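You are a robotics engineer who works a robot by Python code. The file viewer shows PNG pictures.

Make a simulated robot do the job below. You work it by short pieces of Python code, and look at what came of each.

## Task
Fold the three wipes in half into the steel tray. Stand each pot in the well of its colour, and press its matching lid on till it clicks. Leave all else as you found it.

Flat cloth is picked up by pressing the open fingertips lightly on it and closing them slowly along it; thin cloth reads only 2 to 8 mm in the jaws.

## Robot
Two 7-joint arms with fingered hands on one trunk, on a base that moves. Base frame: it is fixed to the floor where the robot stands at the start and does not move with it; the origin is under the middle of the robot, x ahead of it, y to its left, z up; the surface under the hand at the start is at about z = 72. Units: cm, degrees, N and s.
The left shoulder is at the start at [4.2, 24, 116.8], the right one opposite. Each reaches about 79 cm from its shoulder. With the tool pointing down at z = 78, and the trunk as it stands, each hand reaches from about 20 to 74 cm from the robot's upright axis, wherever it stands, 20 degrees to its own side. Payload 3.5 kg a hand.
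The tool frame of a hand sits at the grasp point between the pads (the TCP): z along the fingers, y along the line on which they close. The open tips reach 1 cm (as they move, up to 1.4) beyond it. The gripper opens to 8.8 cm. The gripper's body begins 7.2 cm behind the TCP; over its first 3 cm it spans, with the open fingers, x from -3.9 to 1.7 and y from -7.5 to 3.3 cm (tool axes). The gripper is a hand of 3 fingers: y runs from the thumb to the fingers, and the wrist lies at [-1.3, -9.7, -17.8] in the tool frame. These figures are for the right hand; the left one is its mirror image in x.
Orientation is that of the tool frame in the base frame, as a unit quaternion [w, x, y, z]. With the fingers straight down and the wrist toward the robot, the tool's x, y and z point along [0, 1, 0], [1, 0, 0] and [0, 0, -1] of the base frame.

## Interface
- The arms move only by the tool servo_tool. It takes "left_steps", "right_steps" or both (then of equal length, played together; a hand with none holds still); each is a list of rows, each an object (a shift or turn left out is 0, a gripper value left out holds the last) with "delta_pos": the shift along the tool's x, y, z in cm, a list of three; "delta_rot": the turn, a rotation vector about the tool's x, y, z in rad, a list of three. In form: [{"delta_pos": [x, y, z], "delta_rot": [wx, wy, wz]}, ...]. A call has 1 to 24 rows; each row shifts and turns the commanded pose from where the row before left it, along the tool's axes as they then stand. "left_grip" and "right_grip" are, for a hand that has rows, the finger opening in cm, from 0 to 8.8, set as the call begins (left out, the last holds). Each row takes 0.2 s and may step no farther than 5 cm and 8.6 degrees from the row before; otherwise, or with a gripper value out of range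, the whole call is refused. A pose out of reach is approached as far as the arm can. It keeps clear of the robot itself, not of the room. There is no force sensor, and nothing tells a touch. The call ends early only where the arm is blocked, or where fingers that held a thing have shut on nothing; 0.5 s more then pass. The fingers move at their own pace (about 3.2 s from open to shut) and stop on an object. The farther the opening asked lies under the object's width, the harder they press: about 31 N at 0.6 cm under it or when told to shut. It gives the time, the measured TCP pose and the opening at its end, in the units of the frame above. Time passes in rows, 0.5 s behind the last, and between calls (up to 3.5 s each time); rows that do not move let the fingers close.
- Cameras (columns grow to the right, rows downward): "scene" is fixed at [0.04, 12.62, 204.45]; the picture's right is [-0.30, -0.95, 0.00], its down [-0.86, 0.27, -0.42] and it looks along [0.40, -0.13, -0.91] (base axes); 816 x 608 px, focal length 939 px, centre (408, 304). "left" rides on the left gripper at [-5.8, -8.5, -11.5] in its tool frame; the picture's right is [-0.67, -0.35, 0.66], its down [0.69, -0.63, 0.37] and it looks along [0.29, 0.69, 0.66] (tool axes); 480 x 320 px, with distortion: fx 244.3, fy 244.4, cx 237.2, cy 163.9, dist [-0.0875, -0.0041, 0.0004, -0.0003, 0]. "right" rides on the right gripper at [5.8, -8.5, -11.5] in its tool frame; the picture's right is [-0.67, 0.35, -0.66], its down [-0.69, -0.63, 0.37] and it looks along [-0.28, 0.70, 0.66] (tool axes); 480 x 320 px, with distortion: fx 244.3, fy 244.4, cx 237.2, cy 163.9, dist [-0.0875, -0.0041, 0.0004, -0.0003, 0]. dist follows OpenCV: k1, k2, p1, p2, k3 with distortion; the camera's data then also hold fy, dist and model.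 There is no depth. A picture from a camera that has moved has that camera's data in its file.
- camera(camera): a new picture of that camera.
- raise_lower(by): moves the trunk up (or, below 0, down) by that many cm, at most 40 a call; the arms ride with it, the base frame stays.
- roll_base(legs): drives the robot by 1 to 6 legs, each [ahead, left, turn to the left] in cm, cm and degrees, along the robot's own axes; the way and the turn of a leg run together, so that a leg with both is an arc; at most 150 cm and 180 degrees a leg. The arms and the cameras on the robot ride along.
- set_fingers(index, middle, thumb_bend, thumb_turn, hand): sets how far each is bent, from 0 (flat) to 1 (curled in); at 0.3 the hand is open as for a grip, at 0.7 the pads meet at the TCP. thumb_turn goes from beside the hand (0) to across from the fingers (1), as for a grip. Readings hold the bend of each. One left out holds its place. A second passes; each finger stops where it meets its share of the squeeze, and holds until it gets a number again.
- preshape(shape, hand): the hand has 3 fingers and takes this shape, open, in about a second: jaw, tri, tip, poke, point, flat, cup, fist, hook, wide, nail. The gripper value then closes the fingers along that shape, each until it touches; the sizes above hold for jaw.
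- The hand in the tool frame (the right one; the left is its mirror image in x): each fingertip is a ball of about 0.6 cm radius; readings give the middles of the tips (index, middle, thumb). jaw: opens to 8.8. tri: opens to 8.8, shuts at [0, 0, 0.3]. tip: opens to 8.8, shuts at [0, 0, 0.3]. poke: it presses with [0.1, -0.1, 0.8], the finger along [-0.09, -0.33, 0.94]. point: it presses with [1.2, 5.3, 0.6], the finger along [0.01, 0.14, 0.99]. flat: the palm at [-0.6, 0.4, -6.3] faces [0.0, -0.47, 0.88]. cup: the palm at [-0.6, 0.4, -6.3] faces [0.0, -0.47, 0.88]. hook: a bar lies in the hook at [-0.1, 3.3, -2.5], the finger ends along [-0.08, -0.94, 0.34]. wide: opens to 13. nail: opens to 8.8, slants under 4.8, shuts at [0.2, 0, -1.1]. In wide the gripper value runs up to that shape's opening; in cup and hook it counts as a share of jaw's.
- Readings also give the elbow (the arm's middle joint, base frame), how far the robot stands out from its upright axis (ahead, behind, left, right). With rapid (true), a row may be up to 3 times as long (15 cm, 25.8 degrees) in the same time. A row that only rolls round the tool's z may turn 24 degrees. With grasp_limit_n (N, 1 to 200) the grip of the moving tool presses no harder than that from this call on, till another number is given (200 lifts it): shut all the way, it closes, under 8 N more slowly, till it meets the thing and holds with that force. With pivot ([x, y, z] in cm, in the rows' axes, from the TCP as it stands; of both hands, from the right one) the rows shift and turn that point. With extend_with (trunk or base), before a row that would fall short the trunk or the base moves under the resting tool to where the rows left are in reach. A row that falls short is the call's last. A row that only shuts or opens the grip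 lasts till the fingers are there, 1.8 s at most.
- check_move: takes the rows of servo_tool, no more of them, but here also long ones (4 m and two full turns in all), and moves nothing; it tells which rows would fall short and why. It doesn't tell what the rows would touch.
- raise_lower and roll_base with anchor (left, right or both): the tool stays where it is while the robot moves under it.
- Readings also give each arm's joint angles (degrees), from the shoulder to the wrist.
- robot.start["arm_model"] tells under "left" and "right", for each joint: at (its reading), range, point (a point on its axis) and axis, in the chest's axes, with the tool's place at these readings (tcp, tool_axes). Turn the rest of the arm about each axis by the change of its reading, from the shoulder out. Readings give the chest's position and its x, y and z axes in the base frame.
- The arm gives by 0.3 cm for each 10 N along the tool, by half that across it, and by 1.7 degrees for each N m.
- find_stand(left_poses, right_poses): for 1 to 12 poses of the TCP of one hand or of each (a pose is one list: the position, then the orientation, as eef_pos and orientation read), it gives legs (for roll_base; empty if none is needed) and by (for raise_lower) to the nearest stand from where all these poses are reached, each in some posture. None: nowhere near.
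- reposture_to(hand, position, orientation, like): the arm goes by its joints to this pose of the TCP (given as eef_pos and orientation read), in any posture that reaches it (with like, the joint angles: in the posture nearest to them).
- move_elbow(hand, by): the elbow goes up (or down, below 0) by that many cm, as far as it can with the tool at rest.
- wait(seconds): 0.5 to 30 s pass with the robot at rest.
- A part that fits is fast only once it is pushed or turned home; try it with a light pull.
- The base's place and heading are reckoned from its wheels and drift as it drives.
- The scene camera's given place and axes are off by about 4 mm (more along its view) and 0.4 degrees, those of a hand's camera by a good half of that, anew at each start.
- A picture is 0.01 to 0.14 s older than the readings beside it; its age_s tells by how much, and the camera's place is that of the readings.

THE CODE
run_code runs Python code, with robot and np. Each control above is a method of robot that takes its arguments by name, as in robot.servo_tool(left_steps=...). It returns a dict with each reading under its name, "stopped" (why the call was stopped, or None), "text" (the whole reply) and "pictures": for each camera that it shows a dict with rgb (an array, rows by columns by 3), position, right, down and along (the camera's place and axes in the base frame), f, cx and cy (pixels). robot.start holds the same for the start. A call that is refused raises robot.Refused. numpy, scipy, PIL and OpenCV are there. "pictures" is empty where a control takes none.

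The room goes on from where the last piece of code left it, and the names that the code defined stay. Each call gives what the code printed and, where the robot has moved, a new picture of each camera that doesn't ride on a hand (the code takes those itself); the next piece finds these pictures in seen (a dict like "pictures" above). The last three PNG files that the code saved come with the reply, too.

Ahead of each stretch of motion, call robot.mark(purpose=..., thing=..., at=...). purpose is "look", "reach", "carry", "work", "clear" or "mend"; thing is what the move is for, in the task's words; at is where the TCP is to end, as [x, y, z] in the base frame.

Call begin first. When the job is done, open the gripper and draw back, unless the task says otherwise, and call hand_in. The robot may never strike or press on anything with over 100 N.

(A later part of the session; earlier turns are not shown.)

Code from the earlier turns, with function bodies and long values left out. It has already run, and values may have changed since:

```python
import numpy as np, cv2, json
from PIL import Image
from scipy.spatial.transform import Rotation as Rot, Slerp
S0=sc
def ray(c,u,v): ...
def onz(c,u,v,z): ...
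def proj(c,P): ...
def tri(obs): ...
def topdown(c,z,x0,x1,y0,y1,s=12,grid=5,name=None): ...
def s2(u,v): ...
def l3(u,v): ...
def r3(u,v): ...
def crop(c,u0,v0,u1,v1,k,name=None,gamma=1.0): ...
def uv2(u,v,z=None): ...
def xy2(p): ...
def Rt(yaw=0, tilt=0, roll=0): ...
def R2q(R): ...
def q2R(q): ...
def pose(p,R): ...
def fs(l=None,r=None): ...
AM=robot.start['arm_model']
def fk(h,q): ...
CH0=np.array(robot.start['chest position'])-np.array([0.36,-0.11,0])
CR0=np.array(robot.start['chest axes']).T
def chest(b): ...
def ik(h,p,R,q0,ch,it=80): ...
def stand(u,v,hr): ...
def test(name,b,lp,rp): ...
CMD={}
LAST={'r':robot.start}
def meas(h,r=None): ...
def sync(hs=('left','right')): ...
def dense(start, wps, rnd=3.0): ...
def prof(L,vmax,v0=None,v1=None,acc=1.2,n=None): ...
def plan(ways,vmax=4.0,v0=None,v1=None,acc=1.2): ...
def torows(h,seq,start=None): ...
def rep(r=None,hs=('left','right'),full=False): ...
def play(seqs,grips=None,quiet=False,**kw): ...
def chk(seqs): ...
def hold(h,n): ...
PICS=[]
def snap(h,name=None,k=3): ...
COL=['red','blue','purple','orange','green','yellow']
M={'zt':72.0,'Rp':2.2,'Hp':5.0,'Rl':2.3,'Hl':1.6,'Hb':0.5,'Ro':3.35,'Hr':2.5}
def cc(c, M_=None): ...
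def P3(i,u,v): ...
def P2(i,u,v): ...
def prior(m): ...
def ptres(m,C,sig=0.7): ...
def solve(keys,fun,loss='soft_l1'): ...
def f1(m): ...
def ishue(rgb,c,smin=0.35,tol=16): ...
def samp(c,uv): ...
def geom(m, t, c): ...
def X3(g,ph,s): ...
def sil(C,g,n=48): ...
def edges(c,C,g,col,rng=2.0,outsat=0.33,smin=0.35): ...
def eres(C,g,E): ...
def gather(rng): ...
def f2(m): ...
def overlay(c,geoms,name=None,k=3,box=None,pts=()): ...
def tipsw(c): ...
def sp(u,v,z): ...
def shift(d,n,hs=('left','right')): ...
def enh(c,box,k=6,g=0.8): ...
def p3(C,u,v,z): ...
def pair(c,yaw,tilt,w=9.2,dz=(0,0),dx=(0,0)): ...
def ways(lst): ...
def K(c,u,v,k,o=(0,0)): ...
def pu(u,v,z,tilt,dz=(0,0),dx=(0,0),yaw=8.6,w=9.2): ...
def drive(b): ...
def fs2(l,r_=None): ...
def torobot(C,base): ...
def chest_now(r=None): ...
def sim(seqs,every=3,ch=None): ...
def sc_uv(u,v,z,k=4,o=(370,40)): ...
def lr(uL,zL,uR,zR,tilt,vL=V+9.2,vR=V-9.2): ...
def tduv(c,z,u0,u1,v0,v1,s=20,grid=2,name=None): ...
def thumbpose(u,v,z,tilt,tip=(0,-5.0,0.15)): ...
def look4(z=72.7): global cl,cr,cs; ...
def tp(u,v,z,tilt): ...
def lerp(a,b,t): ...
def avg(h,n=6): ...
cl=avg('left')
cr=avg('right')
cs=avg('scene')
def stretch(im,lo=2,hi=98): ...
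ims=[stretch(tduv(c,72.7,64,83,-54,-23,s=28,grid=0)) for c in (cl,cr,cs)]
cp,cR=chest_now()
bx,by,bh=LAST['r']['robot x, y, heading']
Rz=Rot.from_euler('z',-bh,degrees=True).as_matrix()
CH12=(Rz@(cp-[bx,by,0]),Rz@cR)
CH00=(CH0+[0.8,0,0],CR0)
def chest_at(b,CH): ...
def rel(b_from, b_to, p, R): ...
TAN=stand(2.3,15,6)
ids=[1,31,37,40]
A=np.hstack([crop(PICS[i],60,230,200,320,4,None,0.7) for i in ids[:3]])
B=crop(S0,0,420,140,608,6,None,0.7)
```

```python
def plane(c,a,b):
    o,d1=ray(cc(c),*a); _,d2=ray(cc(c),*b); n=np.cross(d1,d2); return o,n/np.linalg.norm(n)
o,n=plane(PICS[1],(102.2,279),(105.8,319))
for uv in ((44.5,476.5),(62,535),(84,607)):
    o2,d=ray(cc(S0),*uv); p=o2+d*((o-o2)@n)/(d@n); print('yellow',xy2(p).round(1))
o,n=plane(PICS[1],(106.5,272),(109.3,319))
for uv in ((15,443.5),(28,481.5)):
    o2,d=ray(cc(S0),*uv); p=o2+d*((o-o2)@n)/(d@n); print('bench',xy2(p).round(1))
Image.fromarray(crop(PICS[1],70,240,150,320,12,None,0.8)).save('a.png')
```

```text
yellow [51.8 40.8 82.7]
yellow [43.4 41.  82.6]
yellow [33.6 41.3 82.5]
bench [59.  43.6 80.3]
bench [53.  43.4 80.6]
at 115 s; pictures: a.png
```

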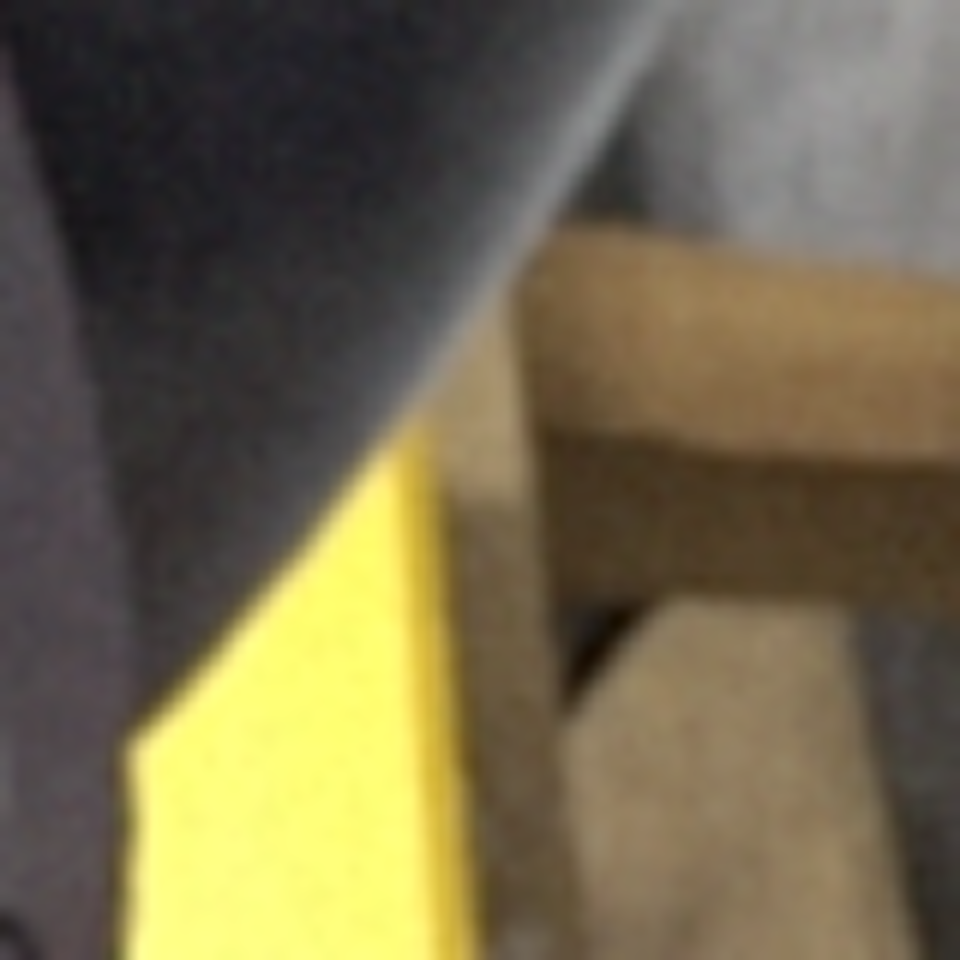

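```python
OBS={'bench':((-60,59.5),(41,90),(0,83)),'table':((23.3,85),(-57,40.4),(68,72.1)),'rack':((27.8,45.4),(-51.9,-24.5),(72,74.2)),'tray':((62.5,82),(-54.2,-23),(72,75.9)),'screen':((86,160),(-16,60),(60,95))}
POT={c:xy2([M['pot'+c+'x'],M['pot'+c+'y']]) for c in COL}
def boxd(P,b):
    b=np.array(b); return np.linalg.norm(np.maximum(0,np.maximum(b[:,0]-P,P-b[:,1])),axis=-1)
def armsph(h,p,R,pts):
    sg=1 if h=='right' else -1; out=[]
    for t in np.linspace(0,1,7): out.append((pts[1]*(1-t)+pts[3]*t,5.8,'upper'))
    for t in np.linspace(0.15,1,7): out.append((pts[3]*(1-t)+pts[5]*t,5.0,'fore'))
    out+= [(pts[5],5.5,'wrist'),(pts[6],4.5,'wrist'),(p+R@[-1.1*sg,-3.5,-10],3.8,'body'),(p+R@[5.8*sg,-8.5,-11.5],2.2,'cam')]
    return out
def clear(h,p,R,pts):
    S=armsph(h,p,R,pts); P=np.array([xy2(s[0]) for s in S]); rr=np.array([s[1] for s in S]); best=(1e9,'')
    obs=dict(OBS); obs.update({'pot'+c:((q[0]-2.2,q[0]+2.2),(q[1]-2.2,q[1]+2.2),(72,77 if len(q)<3 else q[2])) for c,q in POT.items()})
    for k,b in obs.items():
        d=boxd(P,b)-rr; i=d.argmin()
        if d[i]<best[0]: best=(round(float(d[i]),1),S[i][2]+'/'+k)
    return best
def sim(seqs,every=0,ch=None,q0=None,quiet=False):
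    ch=ch or chest_now(); res={}
    for h,sq_ in seqs.items():
        q=(q0 or {}).get(h,LAST['r'][h+'_joint angles']); emax=0; cm=(1e9,''); out=[]; e4=[]
        for i,(p,R) in enumerate(sq_):
            q,e,pts=ik(h,p,R,q,ch); emax=max(emax,e); c=clear(h,p,R,pts); cm=min(cm,c+(i,)); e4.append(q[3])
            if every and (i%every==0 or i==len(sq_)-1): out.append('  %d e%.1f q%s elb%s %s'%(i,e,q.round(0).astype(int).tolist(),xy2(pts[3]).round(0).tolist(),c))
        res[h]=(emax,cm,q,min(e4),max(e4))
        if not quiet:
            print(h,'max err %.2f'%emax,'clear',cm,'q end',q.round(0),'elb',xy2(pts[3]).round(0))
            if out: print('\n'.join(out))
    return res
c=uv2(69.04,26.15); lst=[pair(np.r_[c,z],7.3,t,9.4) for z,t in ((90,10),(80,3),(73,0.8))]
for v in (-4,0,4,8):
    for hr in (5,12,19,26):
        o=sim({'left':[a[0] for a in lst],'right':[a[1] for a in lst]},0,chest_at(stand(2.8,v,hr),CH12),quiet=True)
        print(v,hr,[(round(x[0],1),x[1],round(x[3])) for x in o.values()])
```

```text
-4 5 [(np.float64(0.0), (-0.6, 'upper/bench', 2), 70), (np.float64(2.1), (7.1, 'body/table', 2), 9)]
-4 12 [(np.float64(0.0), (0.9, 'upper/bench', 2), 60), (np.float64(0.0), (7.1, 'body/table', 2), 35)]
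-4 19 [(np.float64(0.0), (1.6, 'wrist/bench', 2), 46), (np.float64(0.0), (7.1, 'body/table', 2), 55)]
-4 26 [(np.float64(0.1), (1.6, 'wrist/bench', 2), 11), (np.float64(0.0), (6.7, 'upper/potorange', 2), 69)]
0 5 [(np.float64(0.0), (-3.3, 'upper/bench', 2), 75), (np.float64(0.0), (7.1, 'body/table', 2), 31)]
0 12 [(np.float64(0.0), (-1.4, 'upper/bench', 2), 65), (np.float64(0.0), (7.1, 'body/table', 2), 53)]
0 19 [(np.float64(0.0), (1.5, 'upper/bench', 2), 51), (np.float64(0.0), (7.1, 'body/table', 2), 67)]
0 26 [(np.float64(0.0), (1.6, 'wrist/bench', 2), 29), (np.float64(0.0), (5.4, 'upper/table', 2), 79)]
4 5 [(np.float64(0.0), (-4.3, 'upper/bench', 2), 78), (np.float64(0.0), (7.1, 'body/table', 2), 50)]
4 12 [(np.float64(0.0), (-2.3, 'upper/bench', 2), 68), (np.float64(0.0), (7.1, 'body/table', 2), 65)]
4 19 [(np.float64(0.0), (0.3, 'upper/bench', 2), 55), (np.float64(0.0), (5.9, 'upper/table', 2), 77)]
4 26 [(np.float64(0.0), (1.6, 'wrist/bench', 2), 35), (np.float64(0.0), (4.0, 'upper/table', 2), 87)]
8 5 [(np.float64(0.0), (-4.5, 'upper/bench', 2), 80), (np.float64(0.0), (7.1, 'body/table', 2), 62)]
8 12 [(np.float64(0.0), (-2.5, 'upper/bench', 2), 70), (np.float64(0.0), (6.6, 'upper/table', 2), 74)]
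8 19 [(np.float64(0.0), (0.0, 'upper/bench', 2), 57), (np.float64(0.0), (4.6, 'upper/table', 2), 84)]
8 26 [(np.float64(0.0), (1.6, 'wrist/bench', 2), 38), (np.float64(0.0), (3.0, 'upper/table', 2), 93)]
at 115 s; pictures: none, as the robot has not moved
```

```python
import inspect
print(OBS); print(POT)
c=snap('scene','s.png',1)
```

```text
{'bench': ((-60, 59.5), (41, 90), (0, 83)), 'table': ((23.3, 85), (-57, 40.4), (68, 72.1)), 'rack': ((27.8, 45.4), (-51.9, -24.5), (72, 74.2)), 'tray': ((62.5, 82), (-54.2, -23), (72, 75.9)), 'screen': ((86, 160), (-16, 60), (60, 95))}
{'red': array([68.11043615, -3.64126027]), 'blue': array([ 62.64649915, -12.82575807]), 'purple': array([ 58.6472226 , -21.46328857]), 'orange': array([ 51.27644786, -19.66643209]), 'green': array([79.00936514, -5.82459791]), 'yellow': array([ 30.68186456, -18.64976578])}
at 115 s; pictures: s.png
```

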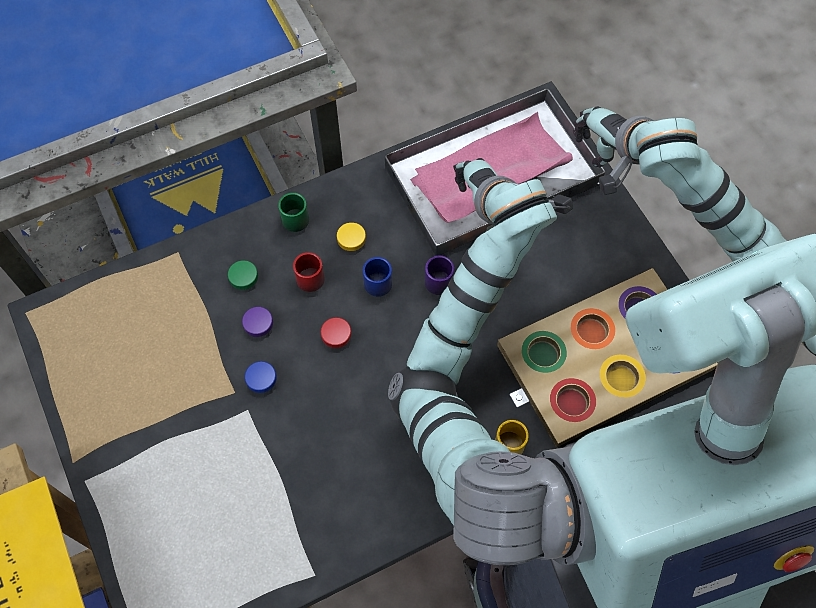

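```python
print(CH12,CH00)
print({k:(round(float(v),2) if np.isscalar(v) else v) for k,v in M.items()})
print(LAST['r']['text'])
print(AM['left']['range'],AM['right']['range'])
```

```text
(array([  6.32012524,  -0.00412254, 104.12      ]), array([[ 0.95941572,  0.0012814 ,  0.28190221],
       [-0.00109796,  1.00001542, -0.00066805],
       [-0.2819    ,  0.0003    ,  0.9595    ]])) (array([  1.1 ,   0.16, 117.12]), array([[ 0.9932,  0.    ,  0.1161],
       [-0.0001,  1.    ,  0.0004],
       [-0.1161, -0.0004,  0.9932]]))
{'zt': 72.14, 'Rp': 2.15, 'Hp': 4.7, 'Rl': 2.23, 'Hl': 1.75, 'Hb': 0.39, 'Ro': 3.38, 'Hr': 2.11, 'scene0': 0.9, 'scene1': 0.1, 'scene2': 0.08, 'scene3': 0.15, 'scene4': -0.12, 'scene5': 0.2, 'left0': 0.17, 'left1': -0.02, 'left2': -0.29, 'left3': -0.12, 'left4': -0.2, 'left5': 0.01, 'right0': 0.11, 'right1': 0.06, 'right2': 0.11, 'right3': 0.05, 'right4': -0.19, 'right5': 0.21, 'potredx': 67.89, 'potredy': 6.58, 'potbluex': 63.86, 'potbluey': -3.31, 'potpurplex': 61.2, 'potpurpley': -12.45, 'potorangex': 53.64, 'potorangey': -11.78, 'potgreenx': 78.99, 'potgreeny': 6.06, 'potyellowx': 33.13, 'potyellowy': -13.85, 'lidredx': 57.45, 'lidredy': 5.31, 'lidorangex': 59.66, 'lidorangey': -21.66, 'lidyellowx': 72.79, 'lidyellowy': -1.56, 'lidbluex': 53.97, 'lidbluey': 17.99, 'lidpurplex': 62.88, 'lidpurpley': 16.23, 'lidgreenx': 71.42, 'lidgreeny': 16.5, 'wellgreenx': 44.5, 'wellgreeny': -23.44, 'wellorangex': 45.73, 'wellorangey': -31.81, 'wellpurplex': 46.98, 'wellpurpley': -40.21, 'wellredx': 36.07, 'wellredy': -24.67, 'wellyellowx': 37.33, 'wellyellowy': -33.06, 'wellbluex': 38.57, 'wellbluey': -41.44, 'pinkFLx': 50.75, 'pinkFLy': 17.63, 'pinkFLz': 72.34, 'pinkNLx': 24.68, 'pinkNLy': 14.47, 'pinkNLz': 72.32, 'whiteFRx': 49.66, 'whiteFRy': 21.14, 'whiteFRz':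 72.37, 'whiteNRx': 23.83, 'whiteNRy': 17.86, 'whiteNRz': 72.32, 'whiteFLx': 46.61, 'whiteFLy': 45.76, 'whiteFLz': 72.33, 'tanNRx': 53.04, 'tanNRy': 22.27, 'tanNRz': 72.3, 'tanFRx': 78.95, 'tanFRy': 25.37, 'tanFRz': 72.29, 'pinkFRx': 54.05, 'pinkFRy': -7.09, 'pinkFRz': 72.32, 'rackFLx': 48.34, 'rackFLy': -17.55, 'rackFLz': 74.26, 'trayNLx': 65.37, 'trayNLy': -13.49, 'trayNLz': 75.93, 'trayFLx': 84.3, 'trayFLy': -10.99, 'trayFLz': 75.3, 'cz': 0.18, 'bscene': -0.08, 'bleft': -0.1, 'bright': -0.09}
clock: 114.9
left_eef_pos: [66.61, -19.36, 84.93]
left_orientation: [0.056, 0.651, 0.754, 0.067]
left_finger_gap: 3.13
left_shape: jaw
left_bend: [0.55, 0.55, 0.56, 1.0]
left_fingertips: [[-0.44, 2.15, 0.29], [0.92, 2.26, 0.31], [-0.05, -2.26, 0.26]]
left_joint angles: [57.6, 13.9, -22.6, 109.1, 45.7, -132.8, 91.1]
left_elbow: [40.0, -2.6, 82.6]
right_eef_pos: [69.48, -38.84, 84.97]
right_orientation: [0.059, 0.649, 0.756, 0.067]
right_finger_gap: 3.35
right_shape: jaw
right_bend: [0.55, 0.55, 0.54, 1.0]
right_fingertips: [[0.55, 2.21, 0.31], [-0.88, 2.17, 0.33], [-0.04, -2.29, 0.15]]
right_joint angles: [56.4, 23.0, -17.1, 107.1, 52.2, -112.3, 65.7]
right_elbow: [40.3, -57.9, 83.6]
left joints allow a turn about the tool's z of: [190.0, -50.0]
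right joints allow a turn about the tool's z of: [80.0, -290.0]
trunk travel left (down, up): [-12.7, 32.7]
robot x, y, heading: [6.76, -27.95, 0.4]
stands out: [67.0, 26.0, 32.0, 37.0]
chest position: [13.08, -27.91, 104.12]
chest axes: [[0.9594, 0.0056, -0.2819], [-0.0057, 1.0, 0.0003], [0.2819, 0.0013, 0.9595]]
[[-66.0, 170.0], [-23.0, 147.0], [-147.0, 147.0], [2.0, 144.0], [-164.0, 164.0], [-164.0, 164.0], [-172.0, 172.0]] [[-66.0, 170.0], [-23.0, 147.0], [-147.0, 147.0], [2.0, 144.0], [-164.0, 164.0], [-164.0, 164.0], [-172.0, 172.0]]
at 115 s; pictures: none, as the robot has not moved
```

```python
print(list(PICS.keys()) if isinstance(PICS,dict) else len(PICS))
cs=snap('scene')
tduv(cs,72.3,15,92,-60,62,s=9,grid=5,name='a.png');
```

```text
94
at 115 s; pictures: a.png
```

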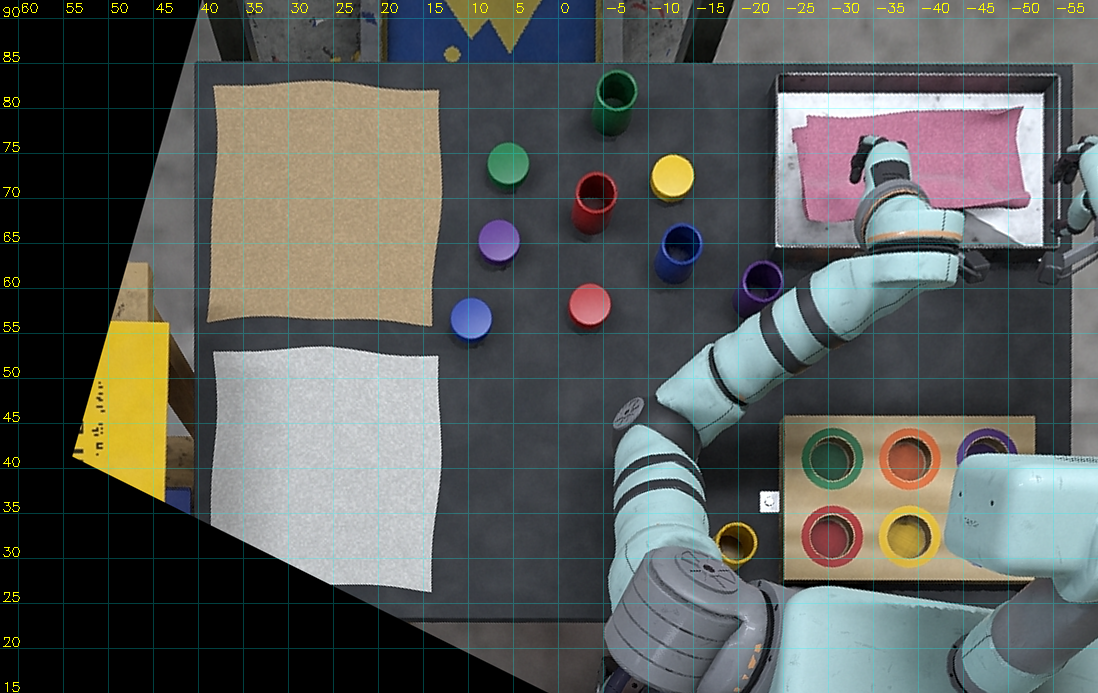

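```python
b0=LAST['r']['robot x, y, heading']
TC=np.array([69.04,26.15]); TY=7.3
def evalstand(b,cen,yaw,w,CH=CH12,zh=88,back=3):
    hov=pair(uv2(cen[0]-back,cen[1],zh),yaw,8,w); gr=pair(uv2(cen[0],cen[1],73),yaw,0.8,w)
    pre=[rel(b,b0,*a) for a in hov]
    s1=plan(ways([pre]),vmax=3)
    r1=sim(s1,quiet=True)
    q0={h:r1[h][2] for h in r1}
    s2={h:[lerp(hov[i],gr[i],t) for t in np.linspace(0,1,5)] for i,h in enumerate(('left','right'))}
    r2=sim(s2,ch=chest_at(b,CH),q0=q0,quiet=True)
    return r1,r2
res=[]
for v in (-10,-6,-2,2):
  for hr in (12,17,22,27,32):
    b=stand(2.8,v,hr); r1,r2=evalstand(b,TC,TY,8.8)
    print(v,hr,'pre',[(round(r1[h][0],1),r1[h][1][:2]) for h in r1],'| grasp',[(round(r2[h][0],1),r2[h][1][:2],round(r2[h][3])) for h in r2])
```

```text
-10 12 pre [(np.float64(0.0), (5.0, 'upper/table')), (np.float64(0.0), (6.7, 'upper/rack'))] | grasp [(np.float64(0.0), (2.0, 'wrist/bench'), 51), (np.float64(16.0), (7.1, 'body/table'), 2)]
-10 17 pre [(np.float64(0.0), (5.2, 'upper/table')), (np.float64(0.0), (6.8, 'upper/rack'))] | grasp [(np.float64(0.0), (2.0, 'wrist/bench'), 40), (np.float64(2.0), (7.1, 'body/table'), 23)]
-10 22 pre [(np.float64(0.0), (5.4, 'upper/table')), (np.float64(0.0), (6.9, 'upper/rack'))] | grasp [(np.float64(0.0), (2.0, 'wrist/bench'), 11), (np.float64(0.0), (7.1, 'body/table'), 32)]
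-10 27 pre [(np.float64(0.0), (5.4, 'upper/table')), (np.float64(0.0), (7.0, 'upper/rack'))] | grasp [(np.float64(10.8), (4.0, 'body/bench'), 2), (np.float64(0.0), (7.1, 'body/table'), 49)]
-10 32 pre [(np.float64(0.0), (5.4, 'upper/table')), (np.float64(0.0), (6.9, 'upper/rack'))] | grasp [(np.float64(18.3), (4.0, 'body/bench'), 2), (np.float64(0.0), (7.1, 'body/table'), 60)]
-6 12 pre [(np.float64(0.0), (5.1, 'upper/table')), (np.float64(0.0), (6.6, 'upper/rack'))] | grasp [(np.float64(0.0), (1.2, 'upper/bench'), 58), (np.float64(0.6), (7.1, 'body/table'), 7)]
-6 17 pre [(np.float64(0.0), (5.2, 'upper/table')), (np.float64(0.0), (6.7, 'upper/rack'))] | grasp [(np.float64(0.0), (2.0, 'wrist/bench'), 49), (np.float64(0.0), (7.1, 'body/table'), 38)]
-6 22 pre [(np.float64(0.0), (5.3, 'upper/table')), (np.float64(0.0), (6.7, 'upper/rack'))] | grasp [(np.float64(0.0), (2.0, 'wrist/bench'), 34), (np.float64(0.0), (7.1, 'body/table'), 53)]
-6 27 pre [(np.float64(0.0), (5.4, 'upper/table')), (np.float64(0.0), (6.6, 'upper/rack'))] | grasp [(np.float64(1.4), (1.9, 'wrist/bench'), 2), (np.float64(0.0), (7.1, 'body/table'), 63)]
-6 32 pre [(np.float64(0.0), (5.3, 'upper/table')), (np.float64(0.0), (6.3, 'upper/rack'))] | grasp [(np.float64(7.4), (3.6, 'wrist/bench'), 22), (np.float64(0.0), (6.1, 'upper/potorange'), 72)]
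-2 12 pre [(np.float64(0.0), (5.1, 'upper/table')), (np.float64(0.0), (6.5, 'upper/rack'))] | grasp [(np.float64(0.0), (-0.9, 'upper/bench'), 63), (np.float64(0.0), (7.1, 'body/table'), 43)]
-2 17 pre [(np.float64(0.0), (5.3, 'upper/table')), (np.float64(0.0), (6.5, 'upper/rack'))] | grasp [(np.float64(0.0), (0.6, 'upper/bench'), 54), (np.float64(0.0), (7.1, 'body/table'), 56)]
-2 22 pre [(np.float64(0.0), (5.3, 'upper/table')), (np.float64(0.0), (6.3, 'upper/rack'))] | grasp [(np.float64(0.0), (2.0, 'wrist/bench'), 42), (np.float64(0.0), (7.1, 'body/table'), 66)]
-2 27 pre [(np.float64(0.0), (5.3, 'upper/table')), (np.float64(0.0), (5.9, 'upper/rack'))] | grasp [(np.float64(0.0), (2.0, 'wrist/bench'), 16), (np.float64(0.0), (6.3, 'upper/table'), 74)]
-2 32 pre [(np.float64(0.0), (5.3, 'upper/table')), (np.float64(0.0), (5.3, 'upper/rack'))] | grasp [(np.float64(14.2), (4.0, 'body/bench'), 5), (np.float64(0.0), (4.8, 'upper/table'), 82)]
2 12 pre [(np.float64(0.0), (5.2, 'upper/table')), (np.float64(0.0), (6.3, 'upper/rack'))] | grasp [(np.float64(0.0), (-2.3, 'upper/bench'), 67), (np.float64(0.0), (7.1, 'body/table'), 58)]
2 17 pre [(np.float64(0.0), (5.3, 'upper/table')), (np.float64(0.0), (6.2, 'upper/rack'))] | grasp [(np.float64(0.0), (-0.6, 'upper/bench'), 58), (np.float64(0.0), (7.1, 'body/table'), 67)]
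2 22 pre [(np.float64(0.0), (5.3, 'upper/table')), (np.float64(0.0), (5.7, 'upper/rack'))] | grasp [(np.float64(0.0), (1.4, 'upper/bench'), 47), (np.float64(0.0), (6.2, 'upper/table'), 76)]
2 27 pre [(np.float64(0.0), (5.3, 'upper/table')), (np.float64(0.0), (4.9, 'upper/rack'))] | grasp [(np.float64(0.0), (2.0, 'wrist/bench'), 29), (np.float64(0.0), (4.7, 'upper/table'), 83)]
2 32 pre [(np.float64(0.0), (5.3, 'upper/table')), (np.float64(0.0), (4.5, 'upper/rack'))] | grasp [(np.float64(3.4), (0.9, 'wrist/bench'), 25), (np.float64(0.0), (3.5, 'upper/table'), 89)]
at 115 s; pictures: none, as the robot has not moved
```

```python
bT=stand(2.8,-5,19); WT=8.8
hov=pair(uv2(TC[0]-2.5,TC[1],87),TY,6,WT)
pre=[rel(bT,b0,*a) for a in hov]
print([xy2(a[0]).round(1) for a in pre])
s1=plan(ways([pre]),vmax=3.5); sim(s1); o=chk(s1)
# swept path during drive
q0={h:sim(s1,quiet=True)[h][2] for h in ('left','right')}
for t in np.linspace(0,1,7):
    b=np.array(b0)*(1-t)+np.array(bT)*t
    r_=sim({h:[rel(b0,b,*pre[i])] for i,h in enumerate(('left','right'))},ch=chest_at(b,CH12),q0=q0,quiet=True)
    print(round(t,2),[(r_[h][1][:2]) for h in r_],[xy2(rel(b0,b,*a)[0]).round(0) for a in pre])
```

```text
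[array([ 77.6, -22.3,  87. ]), array([ 69.2, -37.8,  87. ])]
left max err 0.01 clear (5.3, 'upper/table', 0) q end [ 72.  32. -16.  72.  67. -89.  32.] elb [45. -2. 92.]
right max err 0.00 clear (6.7, 'upper/rack', 2) q end [  79.    0.  -21.   70.   34. -124.   98.] elb [ 38. -49.  91.]
check: every row is in reach
left fingertips at the last pose, as now bent (base frame): [[81.9, -11.7, 87.0], [82.4, -10.3, 87.0], [77.9, -9.7, 86.5]]
right fingertips at the last pose, as now bent (base frame): [[76.3, -27.3, 86.8], [75.8, -28.6, 86.8], [71.9, -26.2, 86.5]]
0.0 [(8.6, 'body/screen'), (10.9, 'upper/rack')] [array([ 78., -22.,  87.]), array([ 69., -38.,  87.])]
0.17 [(9.0, 'body/screen'), (10.9, 'upper/rack')] [array([ 77., -12.,  87.]), array([ 70., -29.,  87.])]
0.33 [(10.4, 'body/screen'), (10.9, 'upper/rack')] [array([76., -3., 87.]), array([ 70., -19.,  87.])]
0.5 [(12.2, 'body/screen'), (10.9, 'upper/rack')] [array([74.,  7., 87.]), array([ 70., -10.,  87.])]
0.67 [(12.3, 'upper/bench'), (9.4, 'upper/potorange')] [array([72., 16., 87.]), array([69., -1., 87.])]
0.83 [(7.2, 'upper/bench'), (9.6, 'upper/potorange')] [array([70., 26., 87.]), array([68.,  8., 87.])]
1.0 [(3.8, 'upper/bench'), (12.4, 'upper/potorange')] [array([67., 35., 87.]), array([66., 17., 87.])]
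at 115 s; pictures: scene
```

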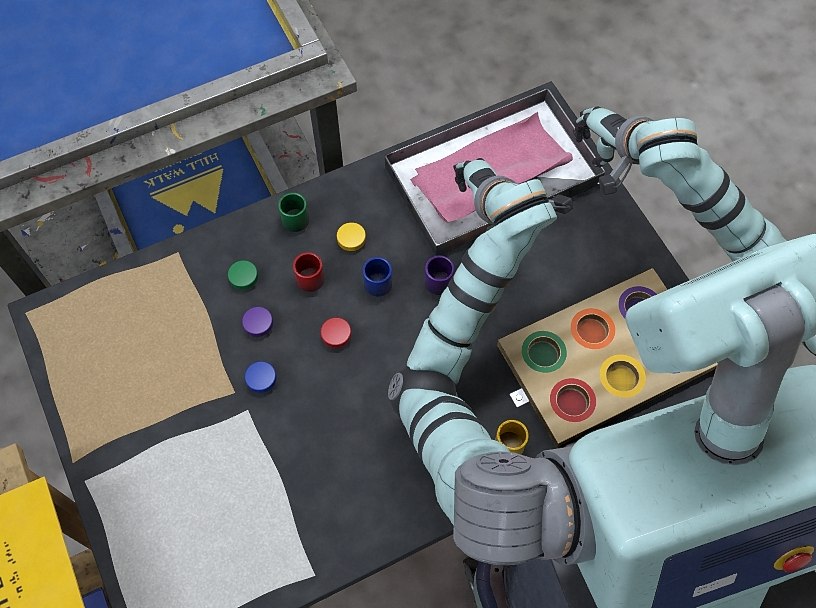

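```python
robot.mark(purpose='reach',thing='tan wipe',at=[float(a) for a in uv2(TC[0],TC[1],73)])
play(s1,grips={'left':8.4,'right':8.4})
drive(bT)
cl=snap('left','l.png',2); cr=snap('right','r.png',2); cs=snap('scene')
ims=[tduv(c,72.3,50,88,6,46,s=14) for c in (cl,cr,cs)]; ims.append(ims[0]//2+ims[1]//2)
Image.fromarray(np.vstack([np.hstack(ims[:2]),np.hstack(ims[2:])])).save('a.png')
```

```text
L pos [ 80.05 -10.47  87.05] err [-0.05  0.01  0.05] rot [-0.  -0.2 -0.1] gap 8.15 elb [45.0, 4.6, 92.2]
R pos [ 74.08 -27.05  86.93] err [-0.03 -0.02 -0.07] rot [-0.1  0.1  0.1] gap 7.88 elb [45.6, -44.3, 91.8]
  t 117.7 stopped None base [6.76, -27.95, 0.4] chest [13.16, -27.79, 104.09]
leg [2.54, 23.74, 27.2] aim [ 3.52 -4.53 27.6 ] took 2.2
L pos [60.75 43.88 86.95] err [0. 0. 0.] rot [0. 0. 0.] gap 8.15 elb [22.7, 40.9, 92.1]
R pos [63.07 26.41 86.87] err [0. 0. 0.] rot [0. 0. 0.] gap 7.88 elb [45.9, -2.2, 91.7]
  t 119.9 stopped None base [4.31, -5.19, 27.5] chest [9.42, -2.37, 104.08]
at 120 s; pictures: scene, l.png, r.png, a.png
```

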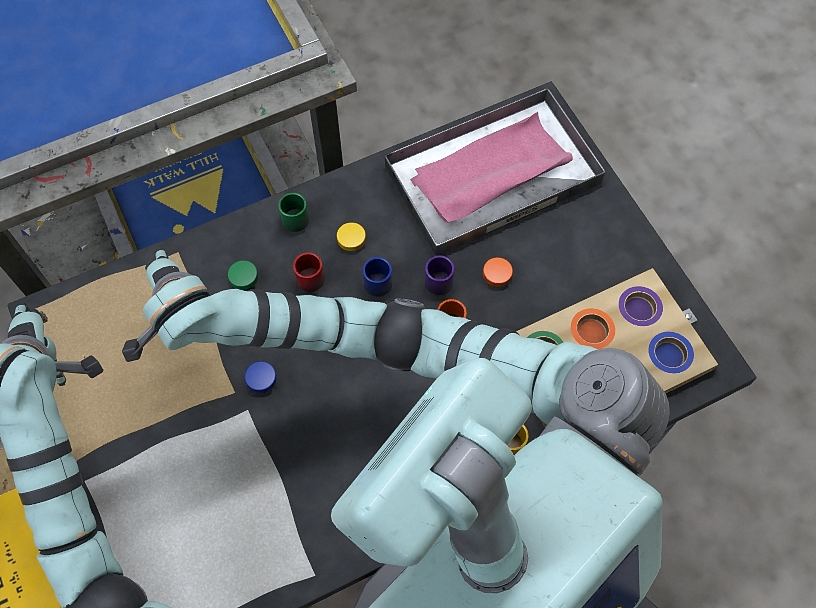

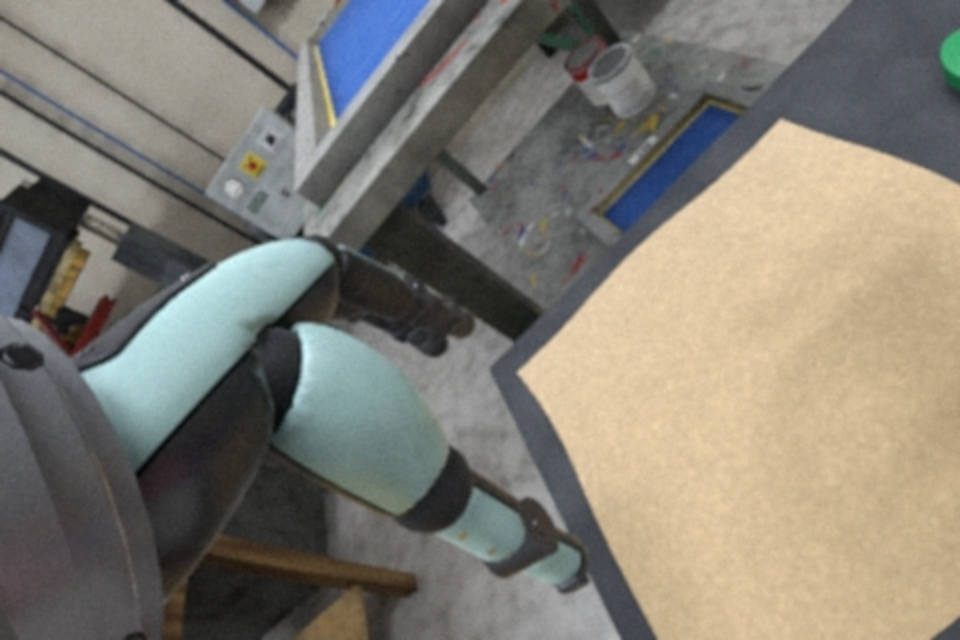

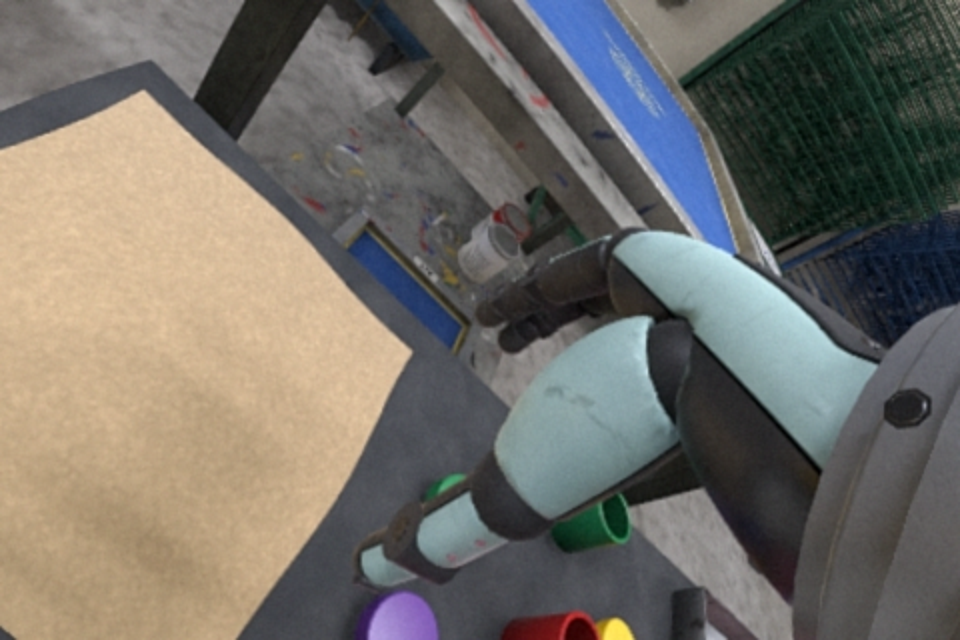

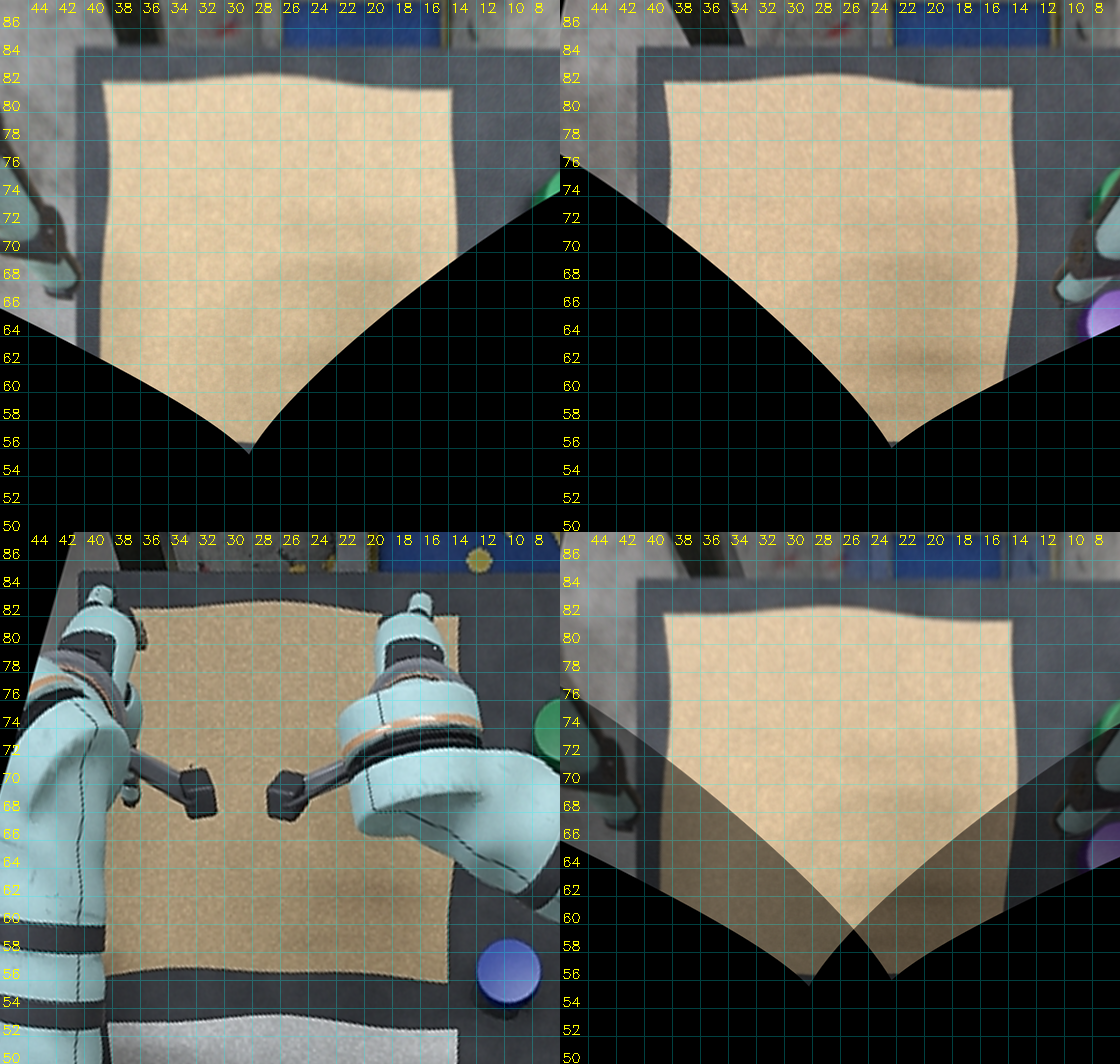

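```python
TC2=np.array([68.85,26.5])
g1=pair(uv2(TC2[0],TC2[1],76),TY,0.8,WT); g2=pair(uv2(TC2[0],TC2[1],73.15),TY,0.8,WT)
s=plan(ways([g1,g2]),vmax=3,v1=0.4); sim(s)
play(s); rep(full=True)
cl=snap('left','l.png',2); cr=snap('right','r.png',2)
for c in (cl,cr): print([xy2(t).round(2) for t in tipsw(c)])
```

```text
left max err 0.00 clear (1.8, 'wrist/bench', 7) q end [ 73.  24. -21.  45.  59. -67.  13.] elb [31. 33. 91.]
right max err 0.00 clear (7.2, 'body/table', 7) q end [ 80.   4. -38.  47.  35. -94.  96.] elb [45. -8. 91.]
L pos [62.99 45.25 73.17] err [-0.01  0.02  0.02] rot [ 0.2  0.1 -0.1] gap 8.15 elb [24.8, 37.6, 90.6]
R pos [65.23 27.79 73.23] err [-0.    0.02  0.08] rot [0.1 0.2 0.1] gap 7.88 elb [44.9, -1.9, 90.7]
  t 122.6 stopped None base [4.32, -5.21, 27.5] chest [9.49, -2.51, 104.08]
L pos [62.99 45.25 73.17] err [-0.01  0.02  0.02] rot [ 0.2  0.1 -0.1] gap 8.15 elb [24.8, 37.6, 90.6] q [72.3, 24.8, -20.5, 46.8, 58.9, -68.1, 13.9] tips [[-0.47, 4.45, 0.4], [0.89, 4.75, 0.28], [-0.03, -4.82, 0.19]] bend [0.33, 0.32, 0.34, 0.98]
R pos [65.23 27.79 73.23] err [-0.    0.02  0.08] rot [0.1 0.2 0.1] gap 7.88 elb [44.9, -1.9, 90.7] q [79.2, 2.9, -35.8, 47.6, 33.6, -95.3, 95.6] tips [[0.48, 4.84, 0.26], [-0.9, 4.74, 0.23], [-0.01, -4.79, 0.19]] bend [0.33, 0.32, 0.35, 0.98]
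  t 122.6 stopped None base [4.32, -5.21, 27.5] chest [9.49, -2.51, 104.08]
[array([73.49, 34.75, 72.83]), array([73.82, 36.1 , 72.95]), array([64.23, 35.41, 72.92])]
[array([73.5 , 18.1 , 73.03]), array([73.37, 16.72, 73.05]), array([63.87, 17.82, 72.99])]
at 123 s; pictures: scene, l.png, r.png
```

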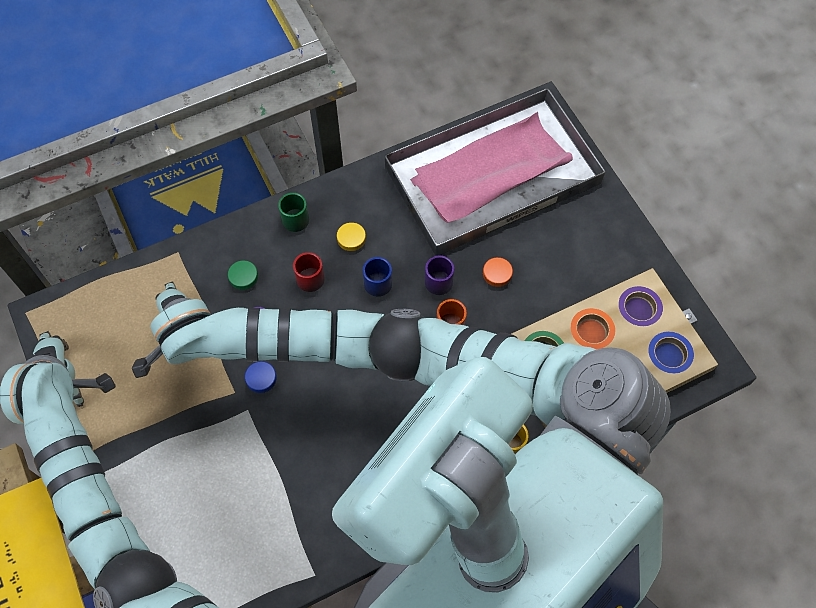

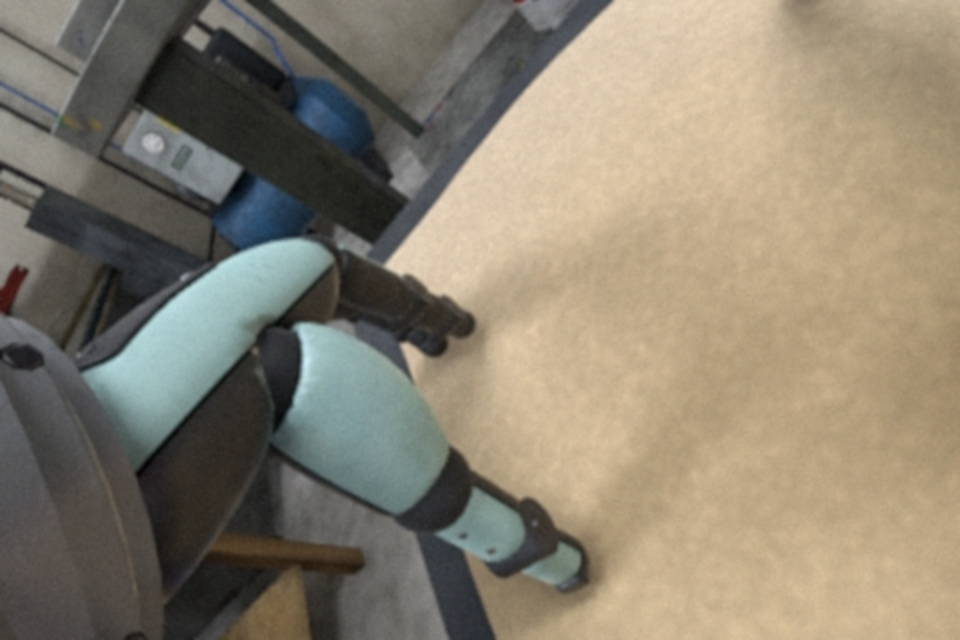

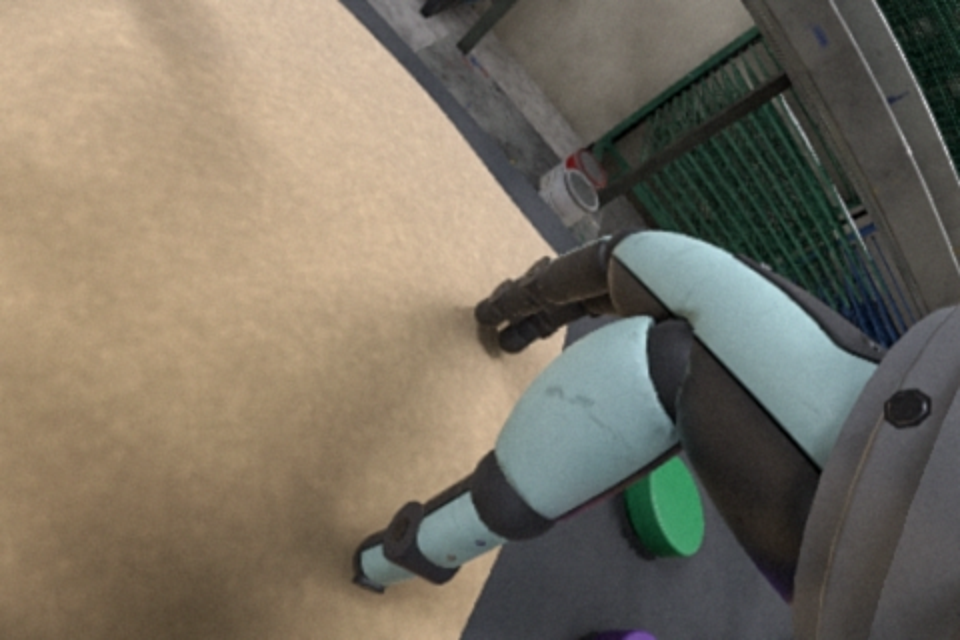

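```python
s={'left':shift([0,0,-0.35],2,['left'])['left'],'right':shift([0,0,-0.42],2,['right'])['right']}
play(s,quiet=True); rep(full=True)
```

```text
L pos [62.98 45.26 72.97] err [-0.02  0.03  0.17] rot [ 0.2 -0.1 -0.1] gap 8.14 elb [24.9, 37.5, 90.6] q [72.4, 24.6, -20.5, 45.8, 58.9, -67.3, 13.2] tips [[-0.47, 4.45, 0.4], [0.89, 4.75, 0.28], [-0.03, -4.82, 0.19]] bend [0.33, 0.32, 0.34, 0.97]
R pos [65.25 27.76 72.92] err [ 0.02 -0.01  0.19] rot [ 0.  -0.1  0.1] gap 7.88 elb [44.8, -1.8, 90.7] q [79.2, 2.8, -36.1, 46.8, 33.1, -94.3, 95.4] tips [[0.48, 4.84, 0.26], [-0.9, 4.74, 0.23], [-0.01, -4.79, 0.19]] bend [0.33, 0.32, 0.35, 0.98]
  t 123.6 stopped None base [4.32, -5.22, 27.5] chest [9.4, -2.58, 104.11]
at 124 s; pictures: scene
```

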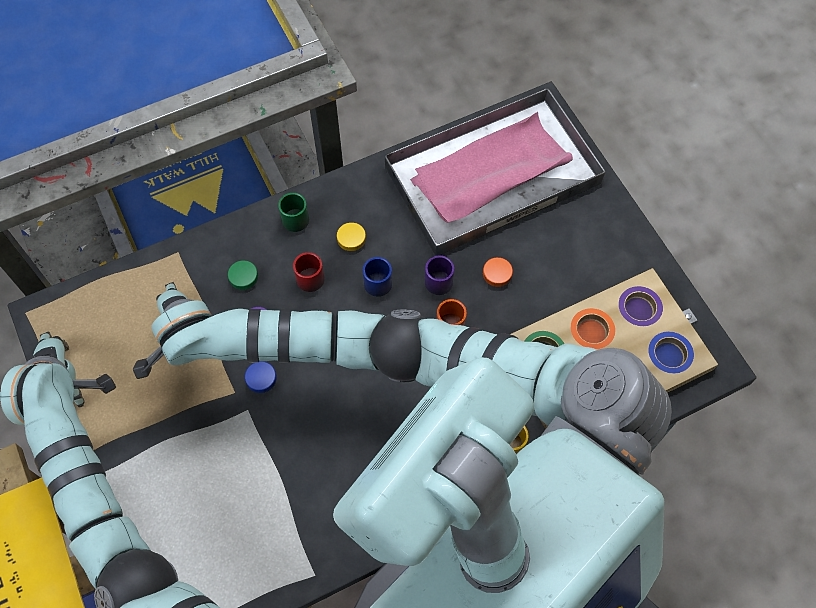

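```python
robot.mark(purpose='work',thing='tan wipe',at=[float(a) for a in uv2(TC2[0],TC2[1],73)])
def closeramp(dz,n1=9,n=15):
    out={}
    for h,d in dz.items():
        p,R=CMD[h]; out[h]=[(p+[0,0,d*min(1,(i+1)/n1)+0.0005*i],R) for i in range(n)]
    return out
play(closeramp({'left':0.18,'right':0.14}),grips={'left':0,'right':0},quiet=True); rep(full=True)
def lookw(u0,u1,v0,v1,s=14,z=72.3):
    global cl,cr,cs
    cl=snap('left','l.png',2); cr=snap('right','r.png',2); cs=snap('scene')
    ims=[tduv(c,z,u0,u1,v0,v1,s=s) for c in (cl,cr,cs)]; ims.append(ims[0]//2+ims[1]//2)
    Image.fromarray(np.vstack([np.hstack(ims[:2]),np.hstack(ims[2:])])).save('a.png')
lookw(50,88,6,46)
```

```text
L pos [63.04 45.22 73.08] err [ 0.04 -0.01  0.09] rot [ 0.2  0.1 -0.1] gap 0.0 elb [24.9, 37.5, 90.6] q [72.5, 24.7, -20.5, 46.2, 58.9, -67.8, 13.6] tips [[-0.55, 0.22, 0.21], [0.86, -0.17, 0.24], [0.01, -0.73, 0.19]] bend [0.71, 0.73, 0.68, 1.0]
R pos [65.26 27.82 72.99] err [0.03 0.05 0.11] rot [0.1 0.2 0.1] gap 0.05 elb [44.8, -1.8, 90.7] q [79.3, 2.8, -35.9, 46.9, 33.3, -94.6, 95.4] tips [[0.51, 0.49, 0.19], [-0.93, -0.46, 0.18], [0.51, -0.7, 0.03]] bend [0.71, 0.73, 0.66, 0.99]
  t 130.5 stopped None base [4.32, -5.21, 27.5] chest [9.48, -2.54, 104.09]
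at 131 s; pictures: scene, l.png, r.png, a.png
```

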